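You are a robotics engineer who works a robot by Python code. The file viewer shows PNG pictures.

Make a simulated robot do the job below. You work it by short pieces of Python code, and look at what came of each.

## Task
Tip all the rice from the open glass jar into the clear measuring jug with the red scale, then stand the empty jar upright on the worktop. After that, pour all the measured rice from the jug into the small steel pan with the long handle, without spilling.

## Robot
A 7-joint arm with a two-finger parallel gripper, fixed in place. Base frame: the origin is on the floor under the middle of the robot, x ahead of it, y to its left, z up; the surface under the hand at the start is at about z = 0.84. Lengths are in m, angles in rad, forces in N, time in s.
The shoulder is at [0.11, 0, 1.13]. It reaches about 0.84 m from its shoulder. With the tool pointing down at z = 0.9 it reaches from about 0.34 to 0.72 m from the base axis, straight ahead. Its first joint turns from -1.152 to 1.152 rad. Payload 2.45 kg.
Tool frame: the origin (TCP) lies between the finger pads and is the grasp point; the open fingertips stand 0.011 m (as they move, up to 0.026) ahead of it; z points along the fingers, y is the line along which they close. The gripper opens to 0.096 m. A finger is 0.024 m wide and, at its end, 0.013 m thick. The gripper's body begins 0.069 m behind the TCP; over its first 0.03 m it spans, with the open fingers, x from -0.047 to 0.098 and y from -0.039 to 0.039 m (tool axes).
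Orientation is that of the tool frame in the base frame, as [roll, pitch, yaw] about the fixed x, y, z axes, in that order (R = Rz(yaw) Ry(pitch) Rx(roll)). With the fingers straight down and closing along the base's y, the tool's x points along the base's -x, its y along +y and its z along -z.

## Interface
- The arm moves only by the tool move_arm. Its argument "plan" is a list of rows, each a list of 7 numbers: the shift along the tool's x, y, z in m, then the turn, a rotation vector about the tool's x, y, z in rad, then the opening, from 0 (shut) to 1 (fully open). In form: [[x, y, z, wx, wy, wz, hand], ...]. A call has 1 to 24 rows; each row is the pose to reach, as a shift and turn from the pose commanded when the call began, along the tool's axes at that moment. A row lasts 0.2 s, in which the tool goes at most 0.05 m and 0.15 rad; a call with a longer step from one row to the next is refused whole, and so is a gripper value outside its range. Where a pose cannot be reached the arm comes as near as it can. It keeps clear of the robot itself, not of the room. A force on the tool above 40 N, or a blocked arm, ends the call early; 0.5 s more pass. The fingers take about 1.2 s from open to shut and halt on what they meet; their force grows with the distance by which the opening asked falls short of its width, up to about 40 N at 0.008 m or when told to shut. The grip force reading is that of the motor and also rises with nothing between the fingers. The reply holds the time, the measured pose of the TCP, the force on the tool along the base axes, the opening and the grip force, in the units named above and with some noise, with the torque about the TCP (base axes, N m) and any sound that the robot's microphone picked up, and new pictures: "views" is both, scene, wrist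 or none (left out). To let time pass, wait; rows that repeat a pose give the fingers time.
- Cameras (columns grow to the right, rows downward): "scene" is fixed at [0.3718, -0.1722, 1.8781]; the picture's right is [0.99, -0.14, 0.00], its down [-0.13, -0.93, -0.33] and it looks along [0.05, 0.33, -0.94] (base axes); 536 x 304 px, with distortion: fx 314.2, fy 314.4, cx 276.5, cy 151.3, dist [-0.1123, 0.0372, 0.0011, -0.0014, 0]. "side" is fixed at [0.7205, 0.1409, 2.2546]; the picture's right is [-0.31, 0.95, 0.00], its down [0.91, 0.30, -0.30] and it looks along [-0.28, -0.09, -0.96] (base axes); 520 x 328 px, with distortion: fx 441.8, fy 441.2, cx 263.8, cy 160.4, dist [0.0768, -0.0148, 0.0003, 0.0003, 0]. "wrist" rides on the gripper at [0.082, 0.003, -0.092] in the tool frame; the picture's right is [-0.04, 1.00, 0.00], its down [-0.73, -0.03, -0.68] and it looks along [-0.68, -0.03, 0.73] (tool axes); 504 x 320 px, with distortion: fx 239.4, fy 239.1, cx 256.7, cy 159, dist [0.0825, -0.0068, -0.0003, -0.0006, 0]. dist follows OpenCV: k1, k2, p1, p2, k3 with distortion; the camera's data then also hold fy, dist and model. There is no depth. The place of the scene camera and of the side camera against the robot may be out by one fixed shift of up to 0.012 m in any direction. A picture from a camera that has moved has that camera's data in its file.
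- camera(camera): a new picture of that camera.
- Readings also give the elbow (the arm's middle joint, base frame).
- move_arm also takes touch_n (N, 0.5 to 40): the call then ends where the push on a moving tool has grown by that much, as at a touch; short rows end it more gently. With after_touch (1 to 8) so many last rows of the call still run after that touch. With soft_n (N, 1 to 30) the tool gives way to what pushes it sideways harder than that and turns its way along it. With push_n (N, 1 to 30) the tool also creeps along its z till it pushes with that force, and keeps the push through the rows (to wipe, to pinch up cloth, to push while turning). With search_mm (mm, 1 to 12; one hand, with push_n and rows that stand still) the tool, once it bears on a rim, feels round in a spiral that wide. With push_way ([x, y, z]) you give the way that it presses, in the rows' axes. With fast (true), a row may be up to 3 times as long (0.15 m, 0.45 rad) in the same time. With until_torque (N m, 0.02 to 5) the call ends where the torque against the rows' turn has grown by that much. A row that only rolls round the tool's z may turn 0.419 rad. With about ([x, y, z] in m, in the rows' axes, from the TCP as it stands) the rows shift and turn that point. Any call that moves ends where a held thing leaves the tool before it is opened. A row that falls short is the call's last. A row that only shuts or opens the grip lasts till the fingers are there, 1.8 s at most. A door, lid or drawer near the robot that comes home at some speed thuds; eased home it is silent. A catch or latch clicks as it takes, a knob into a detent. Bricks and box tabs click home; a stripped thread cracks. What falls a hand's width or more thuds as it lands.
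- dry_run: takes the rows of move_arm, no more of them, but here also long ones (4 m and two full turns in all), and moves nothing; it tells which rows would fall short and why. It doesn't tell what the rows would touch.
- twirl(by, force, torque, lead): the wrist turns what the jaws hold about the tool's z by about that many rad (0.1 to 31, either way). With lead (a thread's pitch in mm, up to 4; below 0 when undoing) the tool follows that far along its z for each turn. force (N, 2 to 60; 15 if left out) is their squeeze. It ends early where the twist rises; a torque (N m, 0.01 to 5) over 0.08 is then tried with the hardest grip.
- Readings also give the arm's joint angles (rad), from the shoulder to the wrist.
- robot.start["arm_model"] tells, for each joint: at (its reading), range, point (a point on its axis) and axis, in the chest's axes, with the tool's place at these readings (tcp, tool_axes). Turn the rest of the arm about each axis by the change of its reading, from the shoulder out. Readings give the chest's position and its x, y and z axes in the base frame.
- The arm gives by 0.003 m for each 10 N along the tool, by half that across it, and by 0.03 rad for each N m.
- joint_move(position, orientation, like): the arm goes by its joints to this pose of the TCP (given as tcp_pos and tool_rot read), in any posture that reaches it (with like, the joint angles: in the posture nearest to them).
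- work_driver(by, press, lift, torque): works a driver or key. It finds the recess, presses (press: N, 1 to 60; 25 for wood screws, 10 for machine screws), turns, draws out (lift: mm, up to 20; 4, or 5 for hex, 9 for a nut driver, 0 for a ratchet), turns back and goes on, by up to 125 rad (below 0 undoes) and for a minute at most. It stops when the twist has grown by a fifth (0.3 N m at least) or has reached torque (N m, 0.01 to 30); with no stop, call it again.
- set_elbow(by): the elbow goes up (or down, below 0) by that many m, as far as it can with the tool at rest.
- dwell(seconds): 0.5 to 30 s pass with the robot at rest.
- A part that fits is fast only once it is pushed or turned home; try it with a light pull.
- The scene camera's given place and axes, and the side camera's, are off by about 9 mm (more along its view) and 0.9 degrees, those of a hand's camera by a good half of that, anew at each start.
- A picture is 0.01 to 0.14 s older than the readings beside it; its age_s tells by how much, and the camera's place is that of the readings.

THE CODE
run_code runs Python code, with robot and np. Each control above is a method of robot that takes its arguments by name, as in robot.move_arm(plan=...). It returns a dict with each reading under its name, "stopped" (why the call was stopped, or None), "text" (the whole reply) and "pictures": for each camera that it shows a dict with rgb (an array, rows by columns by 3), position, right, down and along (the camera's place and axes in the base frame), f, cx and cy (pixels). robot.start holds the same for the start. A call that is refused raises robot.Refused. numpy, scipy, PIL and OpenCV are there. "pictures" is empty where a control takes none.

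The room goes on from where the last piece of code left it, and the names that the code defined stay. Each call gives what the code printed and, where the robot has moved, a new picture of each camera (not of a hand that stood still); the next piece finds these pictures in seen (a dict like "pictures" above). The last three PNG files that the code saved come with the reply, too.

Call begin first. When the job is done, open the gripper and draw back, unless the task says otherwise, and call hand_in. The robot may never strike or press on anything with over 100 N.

Request:
begin()

```text
The code runs in /workdir/runs/start0.
clock: 0.0
tcp_pos: [0.3833, 0.2111, 1.2954]
tool_rot: [-3.14, -0.001, -3.14]
ft_force: [0.9, 0.6, 0.9]
ft_torque: [0.02, 0.02, 0.02]
finger_gap: 0.0959
finger_force: 0.0
joint angles: [-0.646, 0.073, 0.012, 1.379, -0.002, 1.689, 0.656]
elbow: [0.1504, 0.029, 1.4508]
chest position: [0.1104, -0.0005, 1.1301]
chest axes: [[1.0, 0.0004, 0.0], [-0.0004, 1.0, 0.0], [0.0, 0.0, 1.0]]
at 0 s; pictures: scene, wrist, side
```

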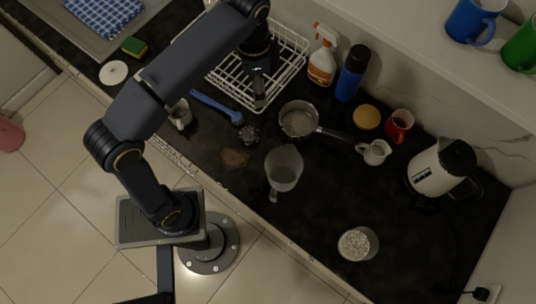

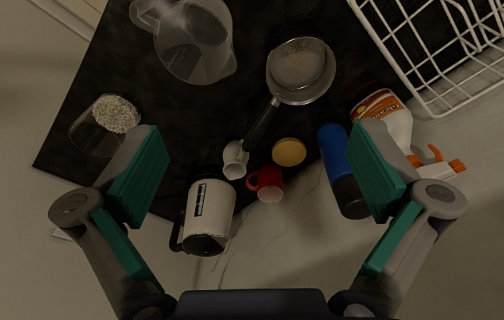

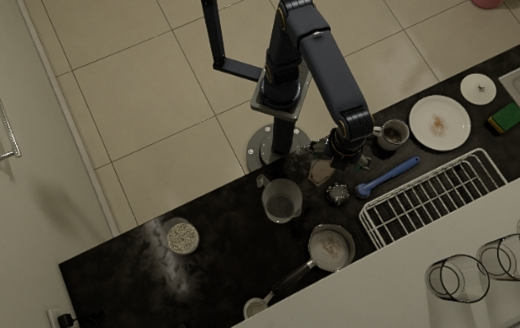

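```python
import cv2, json
from PIL import Image
st=robot.start
print(st.keys())
for k,v in st.items():
    if k not in('pictures','text'): print(k,v)
for k,p in st['pictures'].items():
    print(k,{a:b for a,b in p.items() if a!='rgb'})
def save(p,name,scale=3,gamma=0.6,crop=None):
    im=p['rgb'] if isinstance(p,dict) else p
    if crop: im=im[crop[1]:crop[3],crop[0]:crop[2]]
    im=(255*(im/255.)**gamma).astype(np.uint8)
    im=cv2.resize(im,None,fx=scale,fy=scale,interpolation=cv2.INTER_CUBIC)
    Image.fromarray(im).save(name)
for k,p in st['pictures'].items(): save(p,k+'.png')
```

```text
dict_keys(['stopped', 'text', 'clock', 'tcp_pos', 'tool_rot', 'ft_force', 'ft_torque', 'finger_gap', 'finger_force', 'joint angles', 'elbow', 'chest position', 'chest axes', 'pictures', 'arm_model'])
stopped None
clock 0.0
tcp_pos [0.3833, 0.2111, 1.2954]
tool_rot [-3.14, -0.001, -3.14]
ft_force [0.9, 0.6, 0.9]
ft_torque [0.02, 0.02, 0.02]
finger_gap 0.0959
finger_force 0.0
joint angles [-0.646, 0.073, 0.012, 1.379, -0.002, 1.689, 0.656]
elbow [0.1504, 0.029, 1.4508]
chest position [0.1104, -0.0005, 1.1301]
chest axes [[1.0, 0.0004, 0.0], [-0.0004, 1.0, 0.0], [0.0, 0.0, 1.0]]
arm_model {'at': [-0.6449, 0.07278, 0.01239, 1.37933, -0.00105, 1.6893, 0.65677], 'range': [[-1.11701, 1.11701], [-1.46608, 2.05949], [-2.56563, 2.56563], [0.03491, 2.56563], [-2.86234, 2.86234], [-2.00713, 2.00713], [-3.00197, 3.00197]], 'point': [[0.0, 0.0, -0.116], [0.0, 0.0, 0.0], [0.0056, 0.0042, 0.0965], [0.0407, 0.031, 0.3195], [0.113, 0.0868, 0.3584], [0.2721, 0.2095, 0.3823], [0.2721, 0.2095, 0.3173]], 'axis': [[0.0, 0.0, -1.0], [-0.6011, 0.7992, 0.0], [0.0582, 0.0437, 0.9973], [-0.6109, 0.7917, 0.0009], [0.7862, 0.6066, 0.1183], [-0.6108, 0.7918, -0.0001], [0.0001, 0.0, -1.0]], 'slides': [False, False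, False, False, False, False, False], 'tcp': [0.2721, 0.2095, 0.1657], 'tool_axes': [[-1.0, -0.0004, -0.0001], [-0.0004, 1.0, 0.0], [0.0001, 0.0, -1.0]]}
scene {'position': array([ 0.3718, -0.1722,  1.8781]), 'right': array([ 0.9898, -0.1428,  0.    ]), 'down': array([-0.1347, -0.9336, -0.3319]), 'along': array([ 0.0474,  0.3285, -0.9433]), 'f': 314.2, 'cx': 276.5, 'cy': 151.3, 'fy': 314.4, 'dist': array([-0.1123,  0.0372,  0.0011, -0.0014,  0.    ]), 'model': 'radial', 'age_s': 0.109}
wrist {'position': array([0.3007, 0.2134, 1.3875]), 'right': array([4.020e-02, 9.992e-01, 1.000e-04]), 'down': array([ 0.7344, -0.0296,  0.678 ]), 'along': array([ 0.6774, -0.0272, -0.7351]), 'f': 239.4, 'cx': 256.7, 'cy': 159.0, 'fy': 239.1, 'dist': array([ 0.0825, -0.0068, -0.0003, -0.0006,  0.    ]), 'model': 'radial', 'age_s': 0.105}
side {'position': array([0.7205, 0.1409, 2.2546]), 'right': array([-0.3119,  0.9501,  0.    ]), 'down': array([ 0.9078,  0.298 , -0.2951]), 'along': array([-0.2804, -0.092 , -0.9555]), 'f': 441.8, 'cx': 263.8, 'cy': 160.4, 'fy': 441.2, 'dist': array([ 0.0768, -0.0148,  0.0003,  0.0003,  0.    ]), 'model': 'radial', 'age_s': 0.102}
at 0 s; pictures: scene.png, wrist.png, side.png
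```

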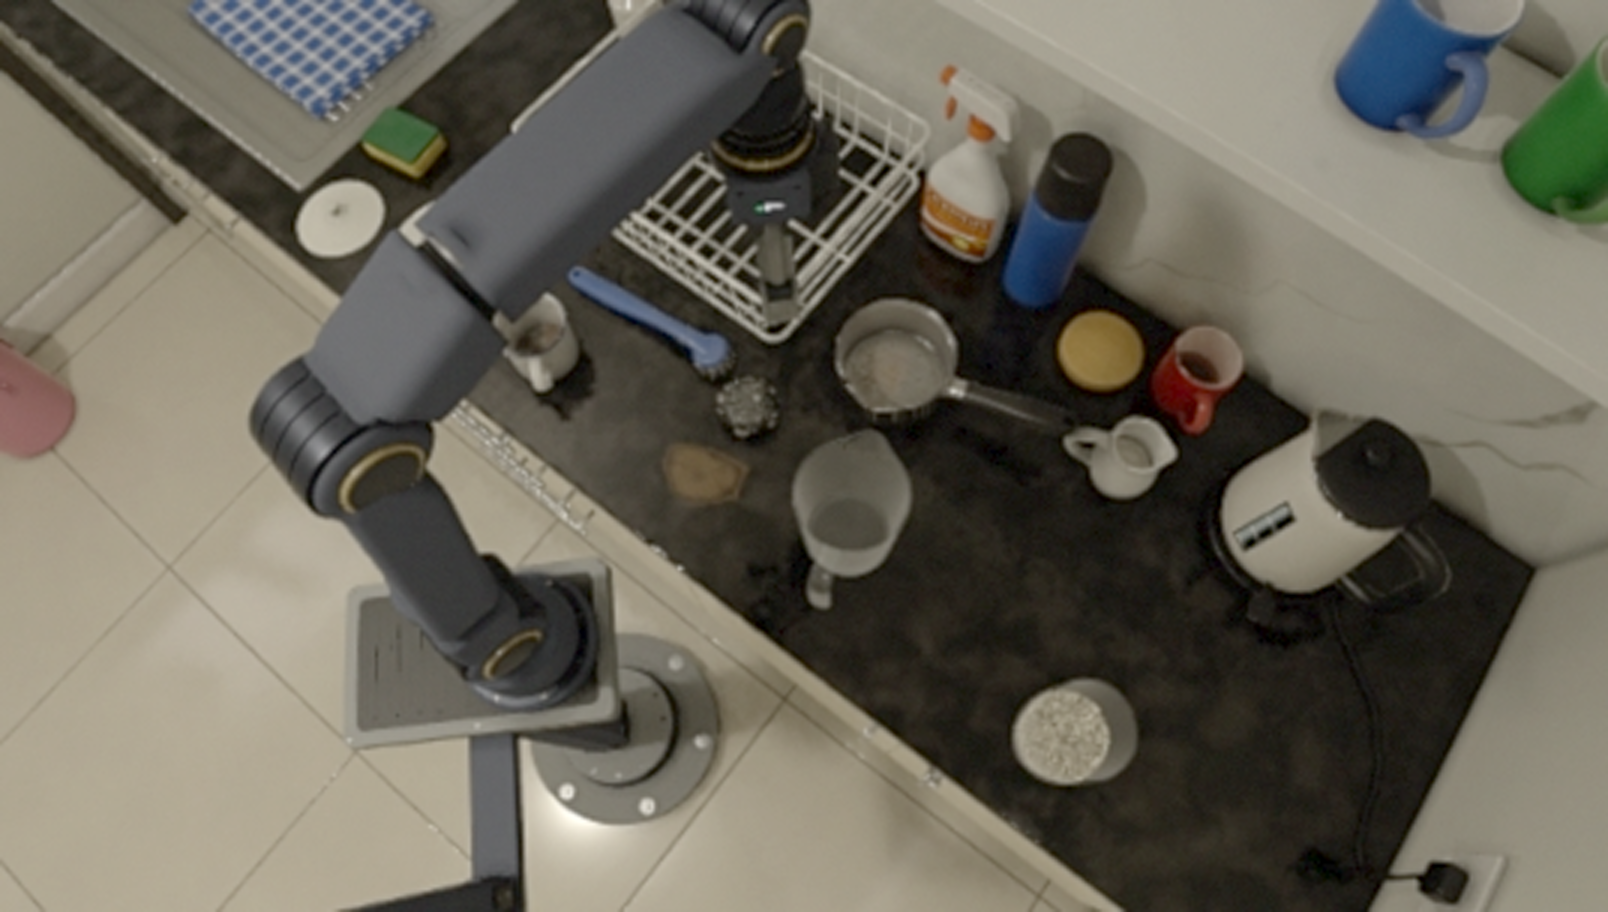

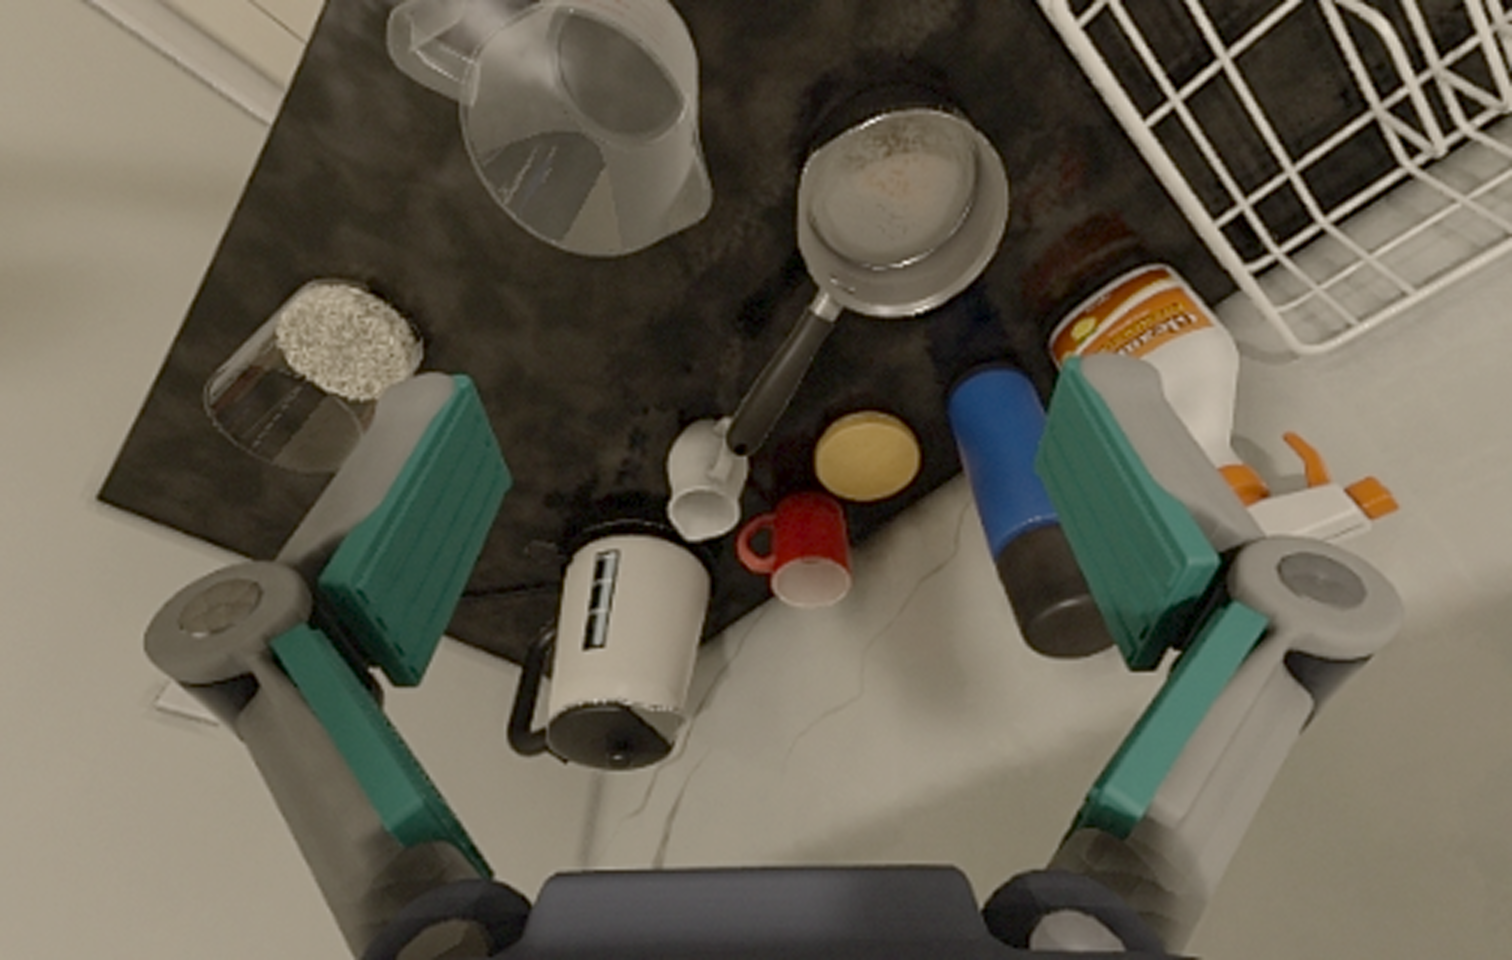

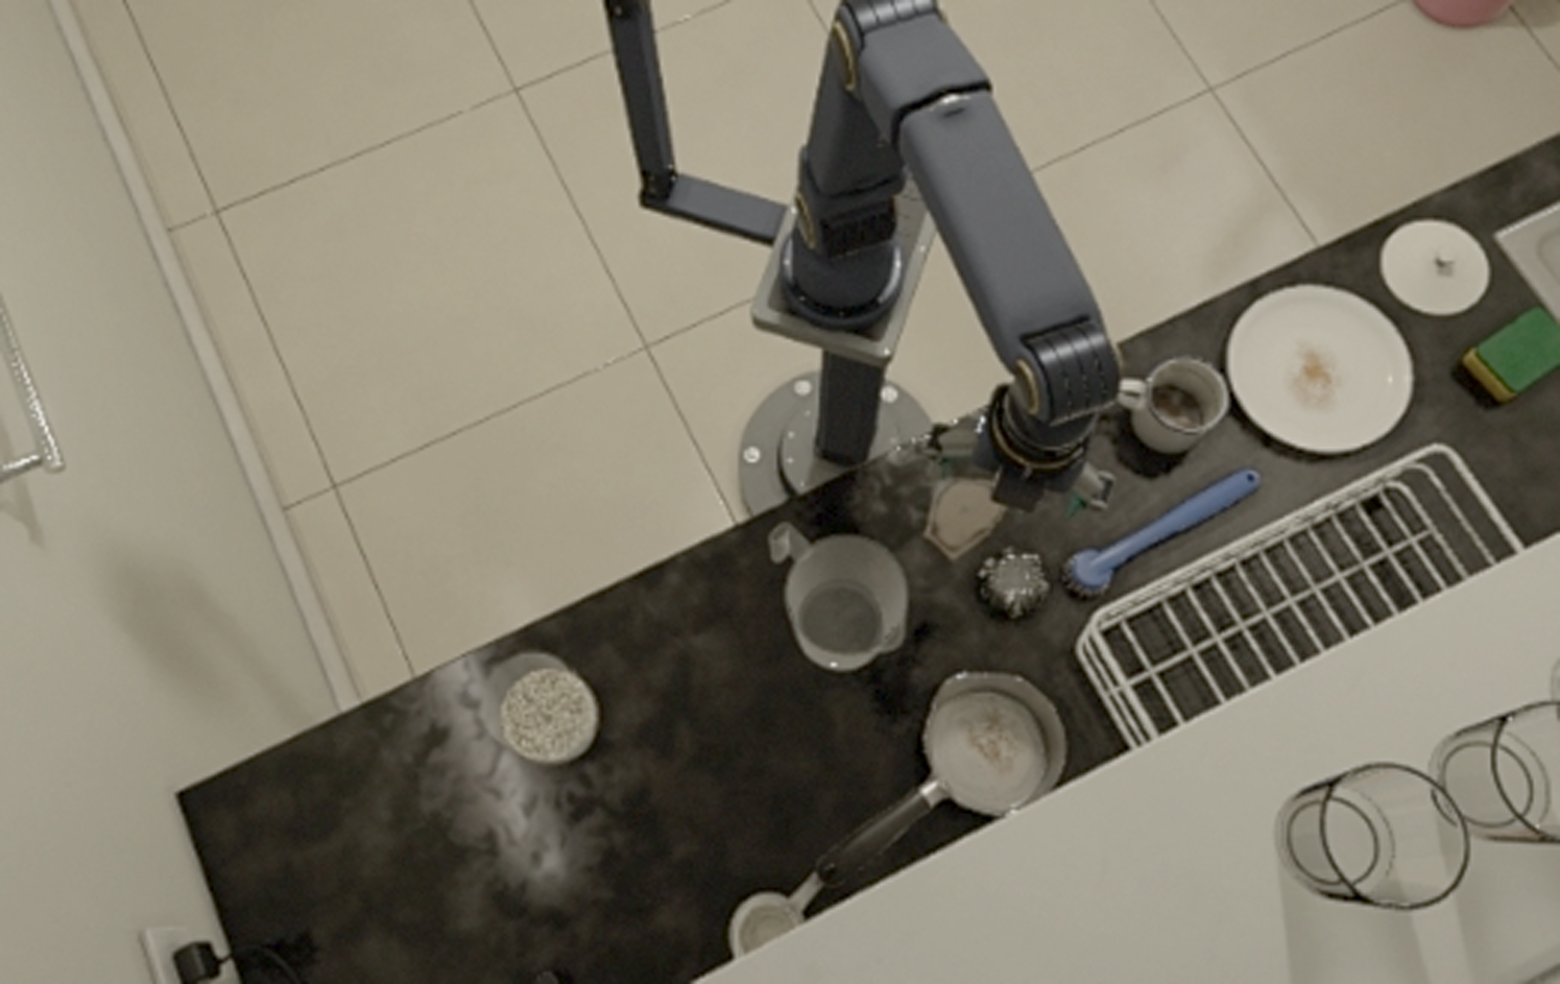

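```python
from scipy.spatial.transform import Rotation as Rot
from scipy.optimize import least_squares
np.set_printoptions(precision=4,suppress=True,linewidth=160)
def KD(p): return np.array([[p['f'],0,p['cx']],[0,p.get('fy',p['f']),p['cy']],[0,0,1.]]),np.array(p['dist'],float)
def Rc(p): return np.array([p['right'],p['down'],p['along']],float)
def proj(p,X):
    X=np.atleast_2d(X); K,D=KD(p)
    c=(X-p['position'])@Rc(p).T
    x=c[:,0]/c[:,2];y=c[:,1]/c[:,2];r2=x*x+y*y
    f=1+D[0]*r2+D[1]*r2*r2+D[4]*r2**3
    xd=x*f+2*D[2]*x*y+D[3]*(r2+2*x*x); yd=y*f+D[2]*(r2+2*y*y)+2*D[3]*x*y
    return np.c_[K[0,0]*xd+K[0,2],K[1,1]*yd+K[1,2]]
def ray(p,uv):
    K,D=KD(p)
    n=cv2.undistortPointsIter(np.array(uv,float).reshape(-1,1,2),K,D,None,None,(3,50,1e-9)).reshape(-1,2)
    d=np.c_[n,np.ones(len(n))]@Rc(p)
    return d/np.linalg.norm(d,axis=1,keepdims=True)
def onz(p,uv,z):
    d=ray(p,uv); t=(z-p['position'][2])/d[:,2]
    return p['position']+d*t[:,None]
def tri(obs):
    A=np.zeros((3,3));b=np.zeros(3)
    for p,uv in obs:
        d=ray(p,uv)[0];M=np.eye(3)-np.outer(d,d);A+=M;b+=M@p['position']
    X=np.linalg.solve(A,b)
    return X,[ (proj(p,X)[0]-uv).round(1).tolist() for p,uv in obs]
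P0=st['pictures'];S,W,D_=P0['scene'],P0['wrist'],P0['side']
u=lambda x,y,s=3:np.array([(x+.5)/s-.5,(y+.5)/s-.5])
print('rice',tri([(S,u(1062,735)),(W,u(347,342)),(D_,u(549,716))]))
print('jug bottom',tri([(S,u(846,535)),(W,u(620,70)),(D_,u(840,618))]))
print('pan bottom',tri([(S,u(893,372)),(W,u(893,185)),(D_,u(988,740))]))
print('pan handle root',tri([(S,u(957,389)),(W,u(825,307)),(D_,u(932,793))]))
print('jug spout',tri([(S,u(872,431)),(W,u(708,207)),(D_,u(900,645))]))
print('counter edge',onz(D_,[u(178,795),u(740,525),u(1320,245)],0.84))
print('counter edge S',onz(S,[u(1120,910),u(800,660),u(330,290)],0.84))
print('back',onz(S,[u(1535,570),u(1100,275),u(1385,880)],0.84))
print('shelf S',ray(S,[u(1608,420),u(900,0)]), 'D',ray(D_,[u(690,983),u(1560,535)]))
n1=np.cross(*ray(S,[u(1608,420),u(900,0)]));n2=np.cross(*ray(D_,[u(690,983),u(1560,535)]))
dl=np.cross(n1,n2);dl/=np.linalg.norm(dl)
X=np.linalg.solve(np.array([n1,n2,dl]),[n1@S['position'],n2@D_['position'],dl@np.array([.5,.2,1.3])]);print('shelf edge',X,dl)
```

```text
rice (array([ 0.628 , -0.1605,  0.8426]), [[1.2, -0.4], [0.8, -0.6], [-0.3, -1.2]])
jug bottom (array([0.4319, 0.1005, 0.8155]), [[0.7, -0.9], [-1.4, -2.4], [-0.2, 0.3]])
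pan bottom (array([0.5127, 0.2906, 0.8343]), [[-0.7, -1.1], [-2.7, -0.5], [0.4, 1.1]])
pan handle root (array([0.5843, 0.2423, 0.8749]), [[1.2, -1.7], [-1.0, -2.3], [-0.8, -0.3]])
jug spout (array([0.4677, 0.1682, 0.9652]), [[1.1, -0.9], [-1.0, -2.2], [-0.2, -0.2]])
counter edge [[ 0.82   -0.488   0.84  ]
 [ 0.3706 -0.0349  0.84  ]
 [-0.1617  0.4984  0.84  ]]
counter edge S [[ 0.6484 -0.3437  0.84  ]
 [ 0.3574 -0.0402  0.84  ]
 [-0.1815  0.5045  0.84  ]]
back [[ 1.2322 -0.0727  0.84  ]
 [ 0.7979  0.3803  0.84  ]
 [ 0.938  -0.3659  0.84  ]]
shelf S [[ 0.6957  0.1795 -0.6956]
 [ 0.1695  0.6978 -0.6959]] D [[ 0.0777 -0.0496 -0.9957]
 [-0.3667  0.3976 -0.8411]]
shelf edge [0.5959 0.2949 1.3245] [-0.7008  0.7131 -0.0188]
at 0 s; pictures: none, as the robot has not moved
```

```python
def Rof(r): return Rot.from_euler('xyz',r['tool_rot']).as_matrix()
cmd={'p':np.array(st['tcp_pos']),'R':Rof(st),'g':1.0}
last={'r':st}
def show(r):
    print('t',r['clock'],'p',r['tcp_pos'],'rot',r['tool_rot'],'F',r['ft_force'],'T',r['ft_torque'],'gap',r['finger_gap'],'gf',r['finger_force'],'q',r['joint angles'],'stop',r['stopped'])
    extra=[l for l in r['text'].split('\n') if l.split(':')[0] not in('clock','tcp_pos','tool_rot','ft_force','ft_torque','finger_gap','finger_force','joint angles','elbow','chest position','chest axes')]
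    if any(e.strip() for e in extra): print('   ',extra)
def rows_of(poses,g):
    out=[]
    for i,(p,R) in enumerate(poses):
        gi=g[i] if hasattr(g,'__len__') else g
        out.append([*(cmd['R'].T@(p-cmd['p'])),*Rot.from_matrix(cmd['R'].T@R).as_rotvec(),gi])
    return [[float(x) for x in r] for r in out]
def interp(p0,R0,p1,R1,v=0.03,w=0.1,ease=True):
    rv=Rot.from_matrix(R0.T@R1).as_rotvec()
    n=max(np.linalg.norm(p1-p0)/v,np.linalg.norm(rv)/w)
    if ease: n*=np.pi/2
    n=max(1,int(np.ceil(n)))
    s=np.arange(1,n+1)/n
    if ease: s=(1-np.cos(np.pi*s))/2
    return [(p0+(p1-p0)*a,R0@Rot.from_rotvec(rv*a).as_matrix()) for a in s]
def run(poses,g=None,views=None,quiet=False,**kw):
    if g is None: g=cmd['g']
    for i in range(0,len(poses),24):
        ch=poses[i:i+24]
        a=dict(plan=rows_of(ch,g),**kw)
        if views and i+24>=len(poses): a['views']=views
        r=robot.move_arm(**a); last['r']=r
        cmd['g']=g
        if r['stopped']:
            cmd['p']=np.array(r['tcp_pos']);cmd['R']=Rof(r);show(r);return r
        cmd['p'],cmd['R']=ch[-1][0].copy(),ch[-1][1].copy()
    e=np.array(r['tcp_pos'])-cmd['p'];er=Rot.from_matrix(Rof(r)@cmd['R'].T).as_rotvec()
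    if not quiet: show(r);print('    err',e,er)
    return r
def goto(p,R=None,g=None,v=0.04,w=0.13,ease=True,**kw):
    R=cmd['R'] if R is None else R
    return run(interp(cmd['p'],cmd['R'],np.array(p,float),R,v,w,ease),g,**kw)
def Rtool(az,el,roll=0):
    # fingers point at azimuth az, el below horizontal (deg); roll 0: camera underneath/behind, roll 180: camera on top
    a,e=np.radians([az,el])
    z=np.array([np.cos(a)*np.cos(e),np.sin(a)*np.cos(e),-np.sin(e)]);y=np.array([-np.sin(a),np.cos(a),0]);x=np.cross(y,z)
    return np.c_[x,y,z]@Rot.from_euler('z',roll,degrees=True).as_matrix()
print(Rtool(0,90),cmd['R'])
AM=st['arm_model'];CH=np.array(st['chest position'])
ax=np.array(AM['axis']);ax/=np.linalg.norm(ax,axis=1,keepdims=True);pt=np.array(AM['point']);q0=np.array(AM['at']);rng=np.array(AM['range'])
def fk(q,full=False):
    R=np.eye(3);t=np.zeros(3);pts=[];axs=[]
    for i in range(7):
        pts.append(R@pt[i]+t+CH);axs.append(R@ax[i])
        Ri=Rot.from_rotvec(ax[i]*(q[i]-q0[i])).as_matrix()
        t=t+R@(pt[i]-Ri@pt[i]);R=R@Ri
    p=R@np.array(AM['tcp'])+t+CH;Rt=R@np.array(AM['tool_axes']).T
    return (p,Rt,np.array(pts),np.array(axs)) if full else (p,Rt)
print(fk(q0))
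views=[]
def snap(name=None,cam='wrist',**kw):
    p=robot.camera(camera=cam)['pictures'][cam]
    if cam=='wrist': views.append(p)
    if name: save(p,name,**kw)
    return p
r=goto([0.43,-0.02,1.15],Rtool(-30,90))
r=goto([0.49,-0.08,1.05],Rtool(-30,90))
V1=snap('v1.png')
```

```text
[[-1.  0.  0.]
 [ 0.  1.  0.]
 [-0.  0. -1.]] [[-1.     -0.0016 -0.001 ]
 [-0.0016  1.     -0.0016]
 [ 0.001  -0.0016 -1.    ]]
(array([0.3825, 0.209 , 1.2958]), array([[-1.    , -0.0004,  0.0001],
       [-0.0004,  1.    ,  0.    ],
       [-0.0001,  0.    , -1.    ]]))
t 2.6 p [0.4281, -0.0213, 1.1496] rot [3.141, -0.001, 2.622] F [0.1, 0.9, -0.8] T [0.01, 0.02, 0.05] gap 0.0959 gf 0.0 q [-0.264, 0.017, -0.337, 1.939, 0.009, 1.185, 0.443] stop None
    ["joints allow a turn about the tool's z of: [2.443, -3.316]"]
    err [-0.0019 -0.0013 -0.0004] [0.001  0.0006 0.004 ]
t 4.3 p [0.4877, -0.0818, 1.0505] rot [-3.14, 0.0, 2.615] F [-0.2, 0.3, 0.2] T [0.0, 0.03, 0.0] gap 0.0959 gf 0.1 q [-0.093, 0.358, -0.374, 1.883, 0.161, 0.93, 0.171] stop None
    ["joints allow a turn about the tool's z of: [3.665, -3.84]"]
    err [-0.0023 -0.0018  0.0005] [-0.0014  0.0008 -0.003 ]
at 4 s; pictures: scene, wrist, side, v1.png
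```

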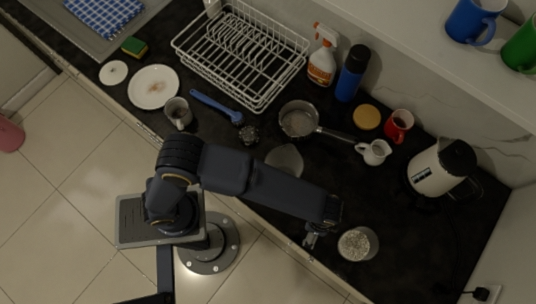

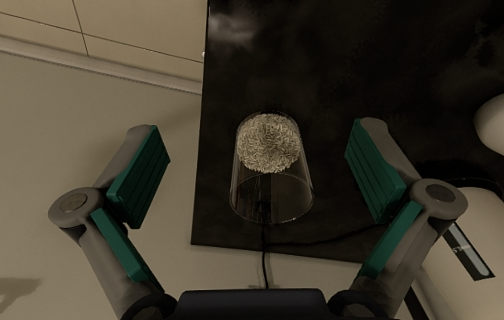

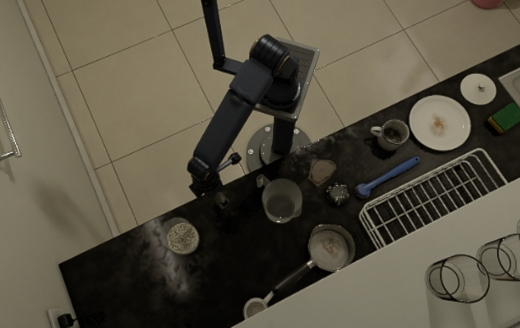

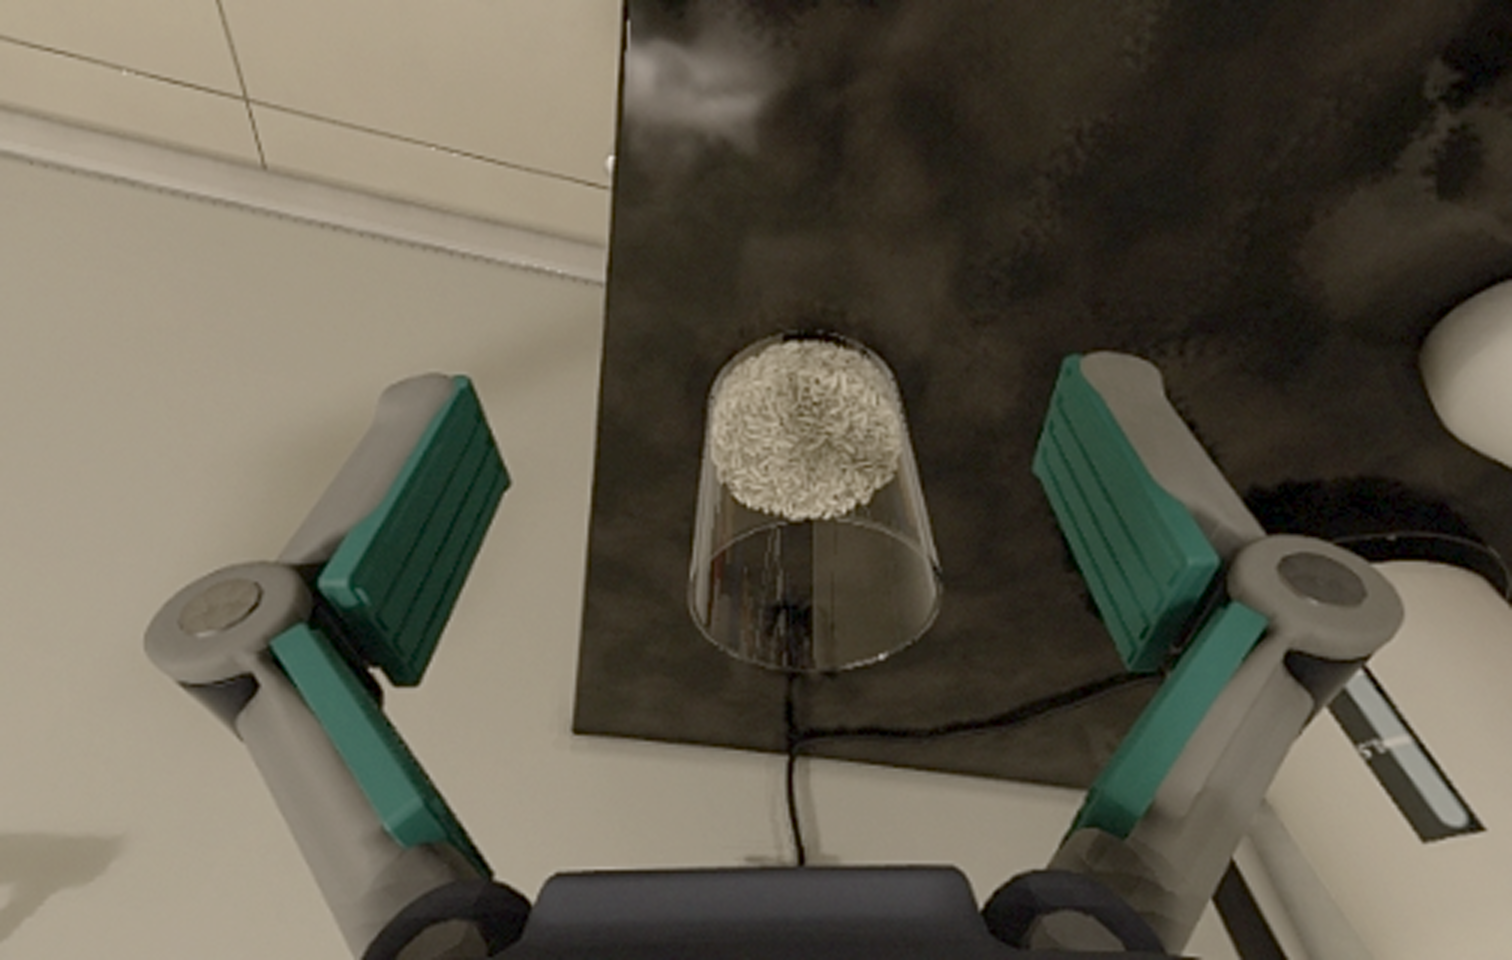

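```python
r=goto([0.60,-0.15,1.03],Rtool(-30,110))
V2=snap('v2.png')
r=goto([0.55,-0.24,1.03],Rtool(40,90))
V3=snap('v3.png')
```

```text
t 5.7 p [0.5988, -0.1519, 1.0297] rot [-3.139, -0.349, 2.613] F [-0.4, -0.4, 0.4] T [0.0, 0.01, 0.03] gap 0.0959 gf 0.1 q [0.218, 1.028, -0.295, 0.796, 0.288, 1.693, 0.093] stop None
    ["joints allow a turn about the tool's z of: [3.142, -3.316]"]
    err [-0.0012 -0.0019 -0.0003] [-0.0021  0.0012 -0.0041]
t 9.4 p [0.549, -0.2416, 1.0297] rot [-3.141, -0.002, -2.444] F [-0.3, -0.7, -1.1] T [-0.01, -0.03, 0.03] gap 0.0959 gf 0.0 q [0.433, 0.688, -0.112, 1.375, 0.079, 1.082, -1.255] stop None
    ["joints allow a turn about the tool's z of: [4.887, -2.269]"]
    err [-0.001  -0.0016 -0.0003] [-0.0017  0.0012 -0.0005]
at 9 s; pictures: scene, wrist, side, v2.png, v3.png
```

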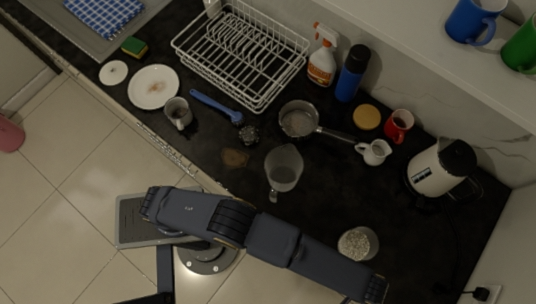

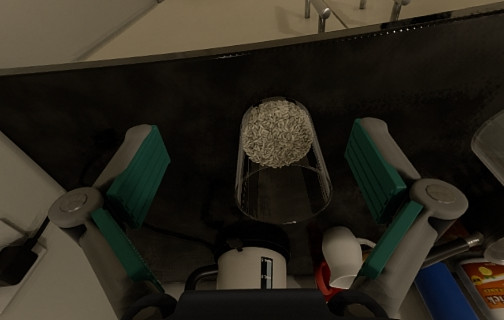

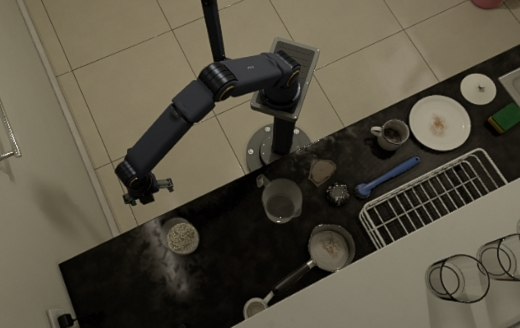

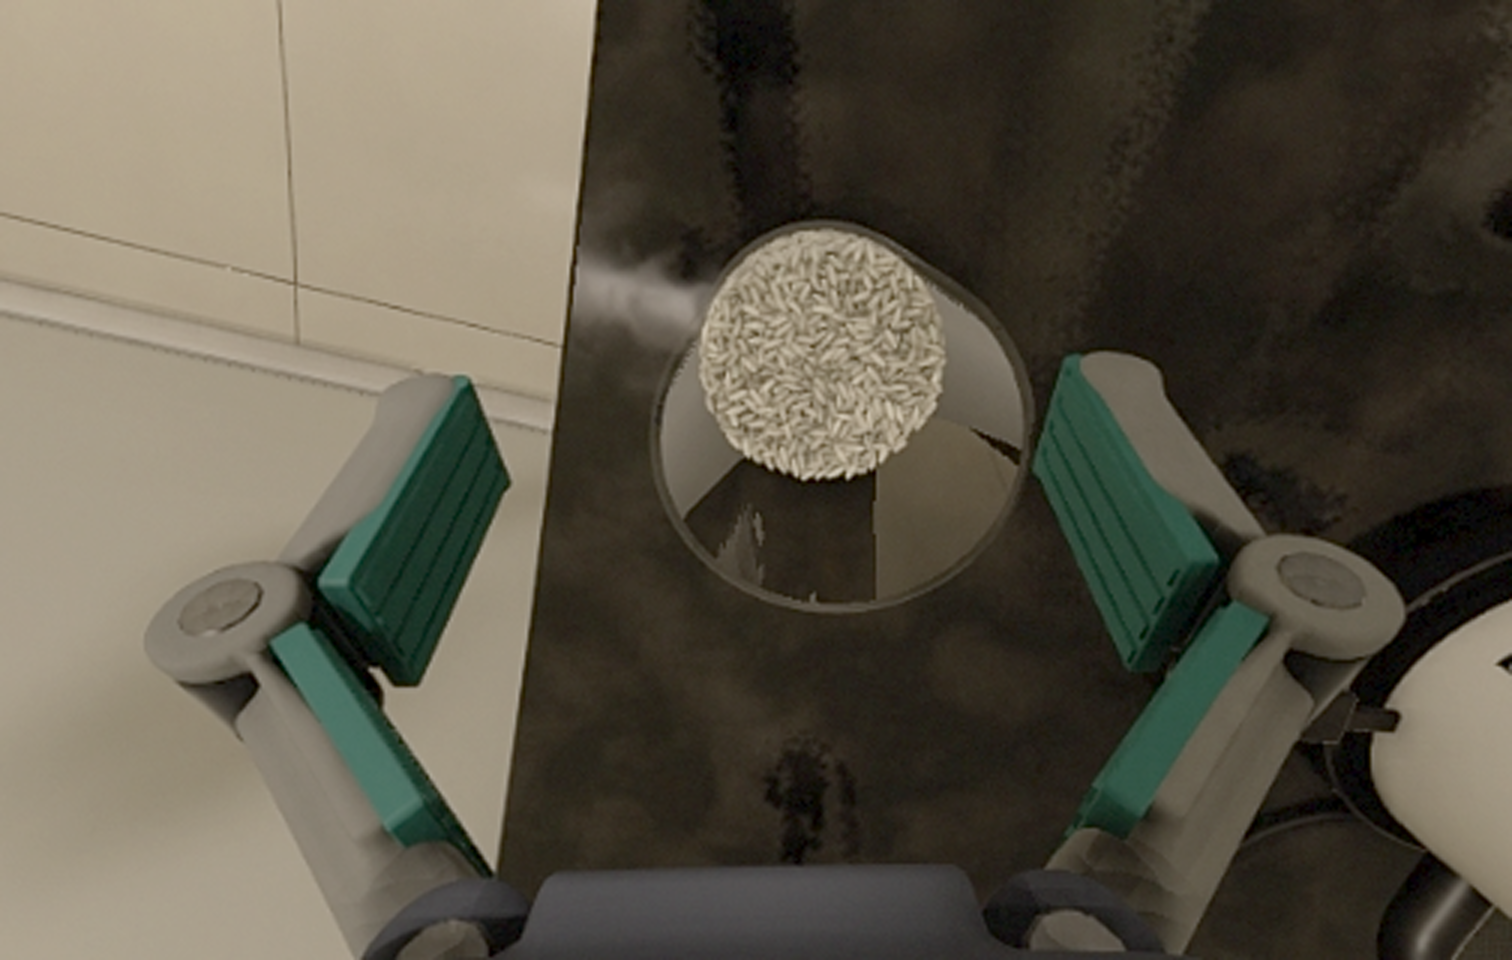

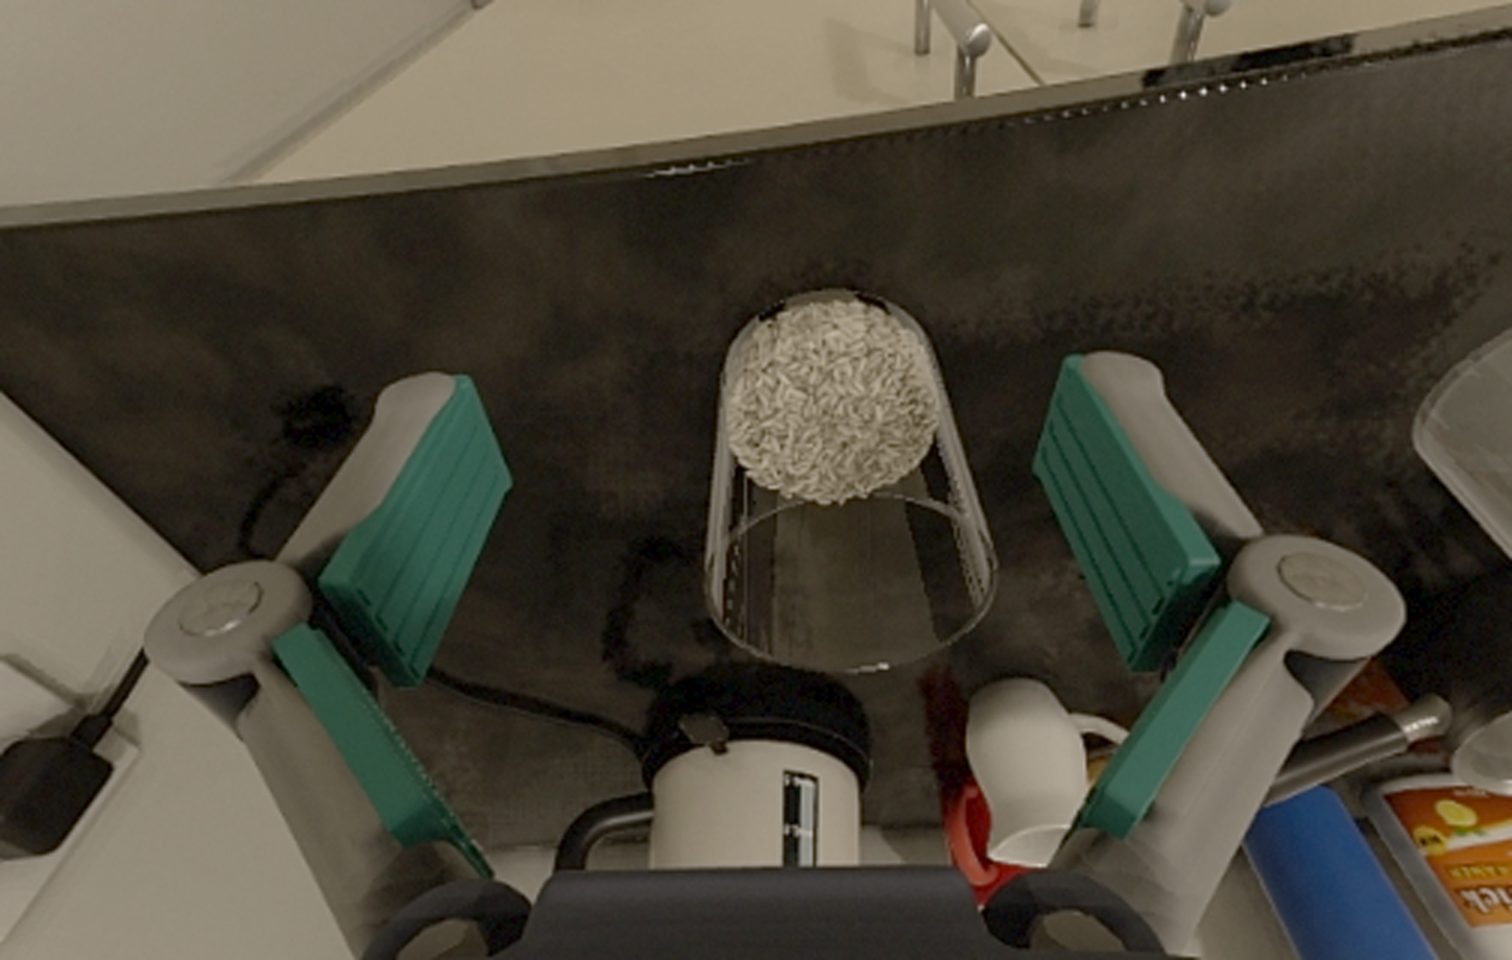

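```python
def circ(c,r,n=360,R=np.eye(3)):
    a=np.linspace(0,2*np.pi,n,endpoint=False)
    return np.array(c)+np.c_[r*np.cos(a),r*np.sin(a),0*a]@R.T
def dcurve(uv,C):
    A=C;B=np.roll(C,-1,0);d=B-A
    t=np.clip(((uv[:,None]-A)*d).sum(-1)/(d*d).sum(-1),0,1)
    E=uv[:,None]-(A+t[...,None]*d);Dd=np.linalg.norm(E,axis=-1);i=Dd.argmin(1)
    e=E[np.arange(len(uv)),i];s=np.sign(d[i,0]*e[:,1]-d[i,1]*e[:,0])
    return Dd.min(1)*s
def fitcirc(obs,x0):
    f=lambda x:np.concatenate([dcurve(np.array([u(*a) for a in pts]),proj(p,circ(x[:3],x[3]))) for p,pts in obs])
    s=least_squares(f,x0,x_scale=0.01);return s.x,s.fun.round(1)
rim_obs=[(V1,[(688,597),(943,592),(815,672),(725,651),(900,652),(815,518)]),
 (V2,[(650,440),(1034,420),(840,612),(700,560),(985,555),(960,288)]),
 (V3,[(704,580),(998,572),(850,671),(740,642),(960,636),(850,494)])]
print(fitcirc(rim_obs,[.63,-.16,.95,.04]))
base_obs=[(V1,[(808,329),(760,342),(860,342),(722,372),(892,372)]),(V2,[(825,219),(770,232),(880,234),(730,260)]),(V3,[(828,288),(780,300),(880,298),(738,335),(920,325)])]
print(fitcirc(base_obs,[.63,-.16,.83,.04]))
rice_obs=[(V1,[(712,432),(903,430),(808,520),(745,497),(875,495)]),(V2,[(700,360),(946,350),(825,480),(740,448),(912,440)]),(V3,[(727,410),(938,405),(835,502),(760,480),(905,475)])]
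print(fitcirc(rice_obs,[.63,-.16,.85,.04]))
r=goto([0.45,-0.05,1.09],Rtool(70,90))
V4=snap('v4.png')
r=goto([0.36,0.06,1.09],Rtool(20,90))
V5=snap('v5.png')
r=goto([0.43,0.12,1.09],Rtool(40,112))
V6=snap('v6.png')
```

```text
(array([ 0.6254, -0.1488,  0.965 ,  0.0499]), array([ 0.6,  0.5, -0.9, -0.6, -0.1,  0.3,  0.5, -0.3, -0.2,  0.7,  1.3, -0.4,  0.1,  0.5, -0.6, -1.1, -0.2, -1.8]))
(array([ 0.6252, -0.148 ,  0.8408,  0.0503]), array([ 0.7, -0.2,  0.3, -0. ,  0. , -0. , -0. , -0.5,  0.8, -0.1,  0.1, -0.8, -0. , -0.2]))
(array([ 0.6255, -0.1485,  0.8707,  0.0472]), array([ 0.6,  0.7,  0.7, -1.5,  0.1,  0.3, -0.8,  0.5,  0. , -0.1, -0.3, -0.5,  0.7, -0.3,  0.2]))
t 11.7 p [0.4474, -0.0503, 1.0899] rot [-3.137, 0.004, -1.921] F [0.2, 0.2, 0.2] T [-0.01, -0.03, 0.0] gap 0.0959 gf 0.1 q [0.211, 0.148, 0.066, 1.99, -0.007, 0.998, -1.365] stop None
    ["joints allow a turn about the tool's z of: [4.538, -1.745]"]
    err [-0.0026 -0.0003 -0.0001] [ 0.0022 -0.0057 -0.0011]
t 14.2 p [0.3598, 0.0581, 1.0897] rot [-3.14, 0.0, -2.794] F [-0.6, -0.3, 0.2] T [-0.02, -0.05, -0.03] gap 0.0959 gf 0.1 q [0.01, -0.099, 0.229, 2.276, 0.026, 0.962, -0.143] stop None
    ["joints allow a turn about the tool's z of: [3.142, -2.793]"]
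    err [-0.0002 -0.0019 -0.0003] [-0.0015 -0.0005 -0.0015]
t 16.1 p [0.428, 0.1189, 1.0907] rot [-3.139, -0.387, -2.445] F [0.6, -0.1, -0.1] T [0.04, -0.02, 0.03] gap 0.0959 gf 0.1 q [-0.162, 0.403, 0.335, 1.717, -0.208, 1.428, -0.129] stop None
    ["joints allow a turn about the tool's z of: [3.316, -3.665]"]
    err [-0.002  -0.0011  0.0007] [-0.0038  0.0008 -0.0006]
at 16 s; pictures: scene, wrist, side, v4.png, v5.png, v6.png
```

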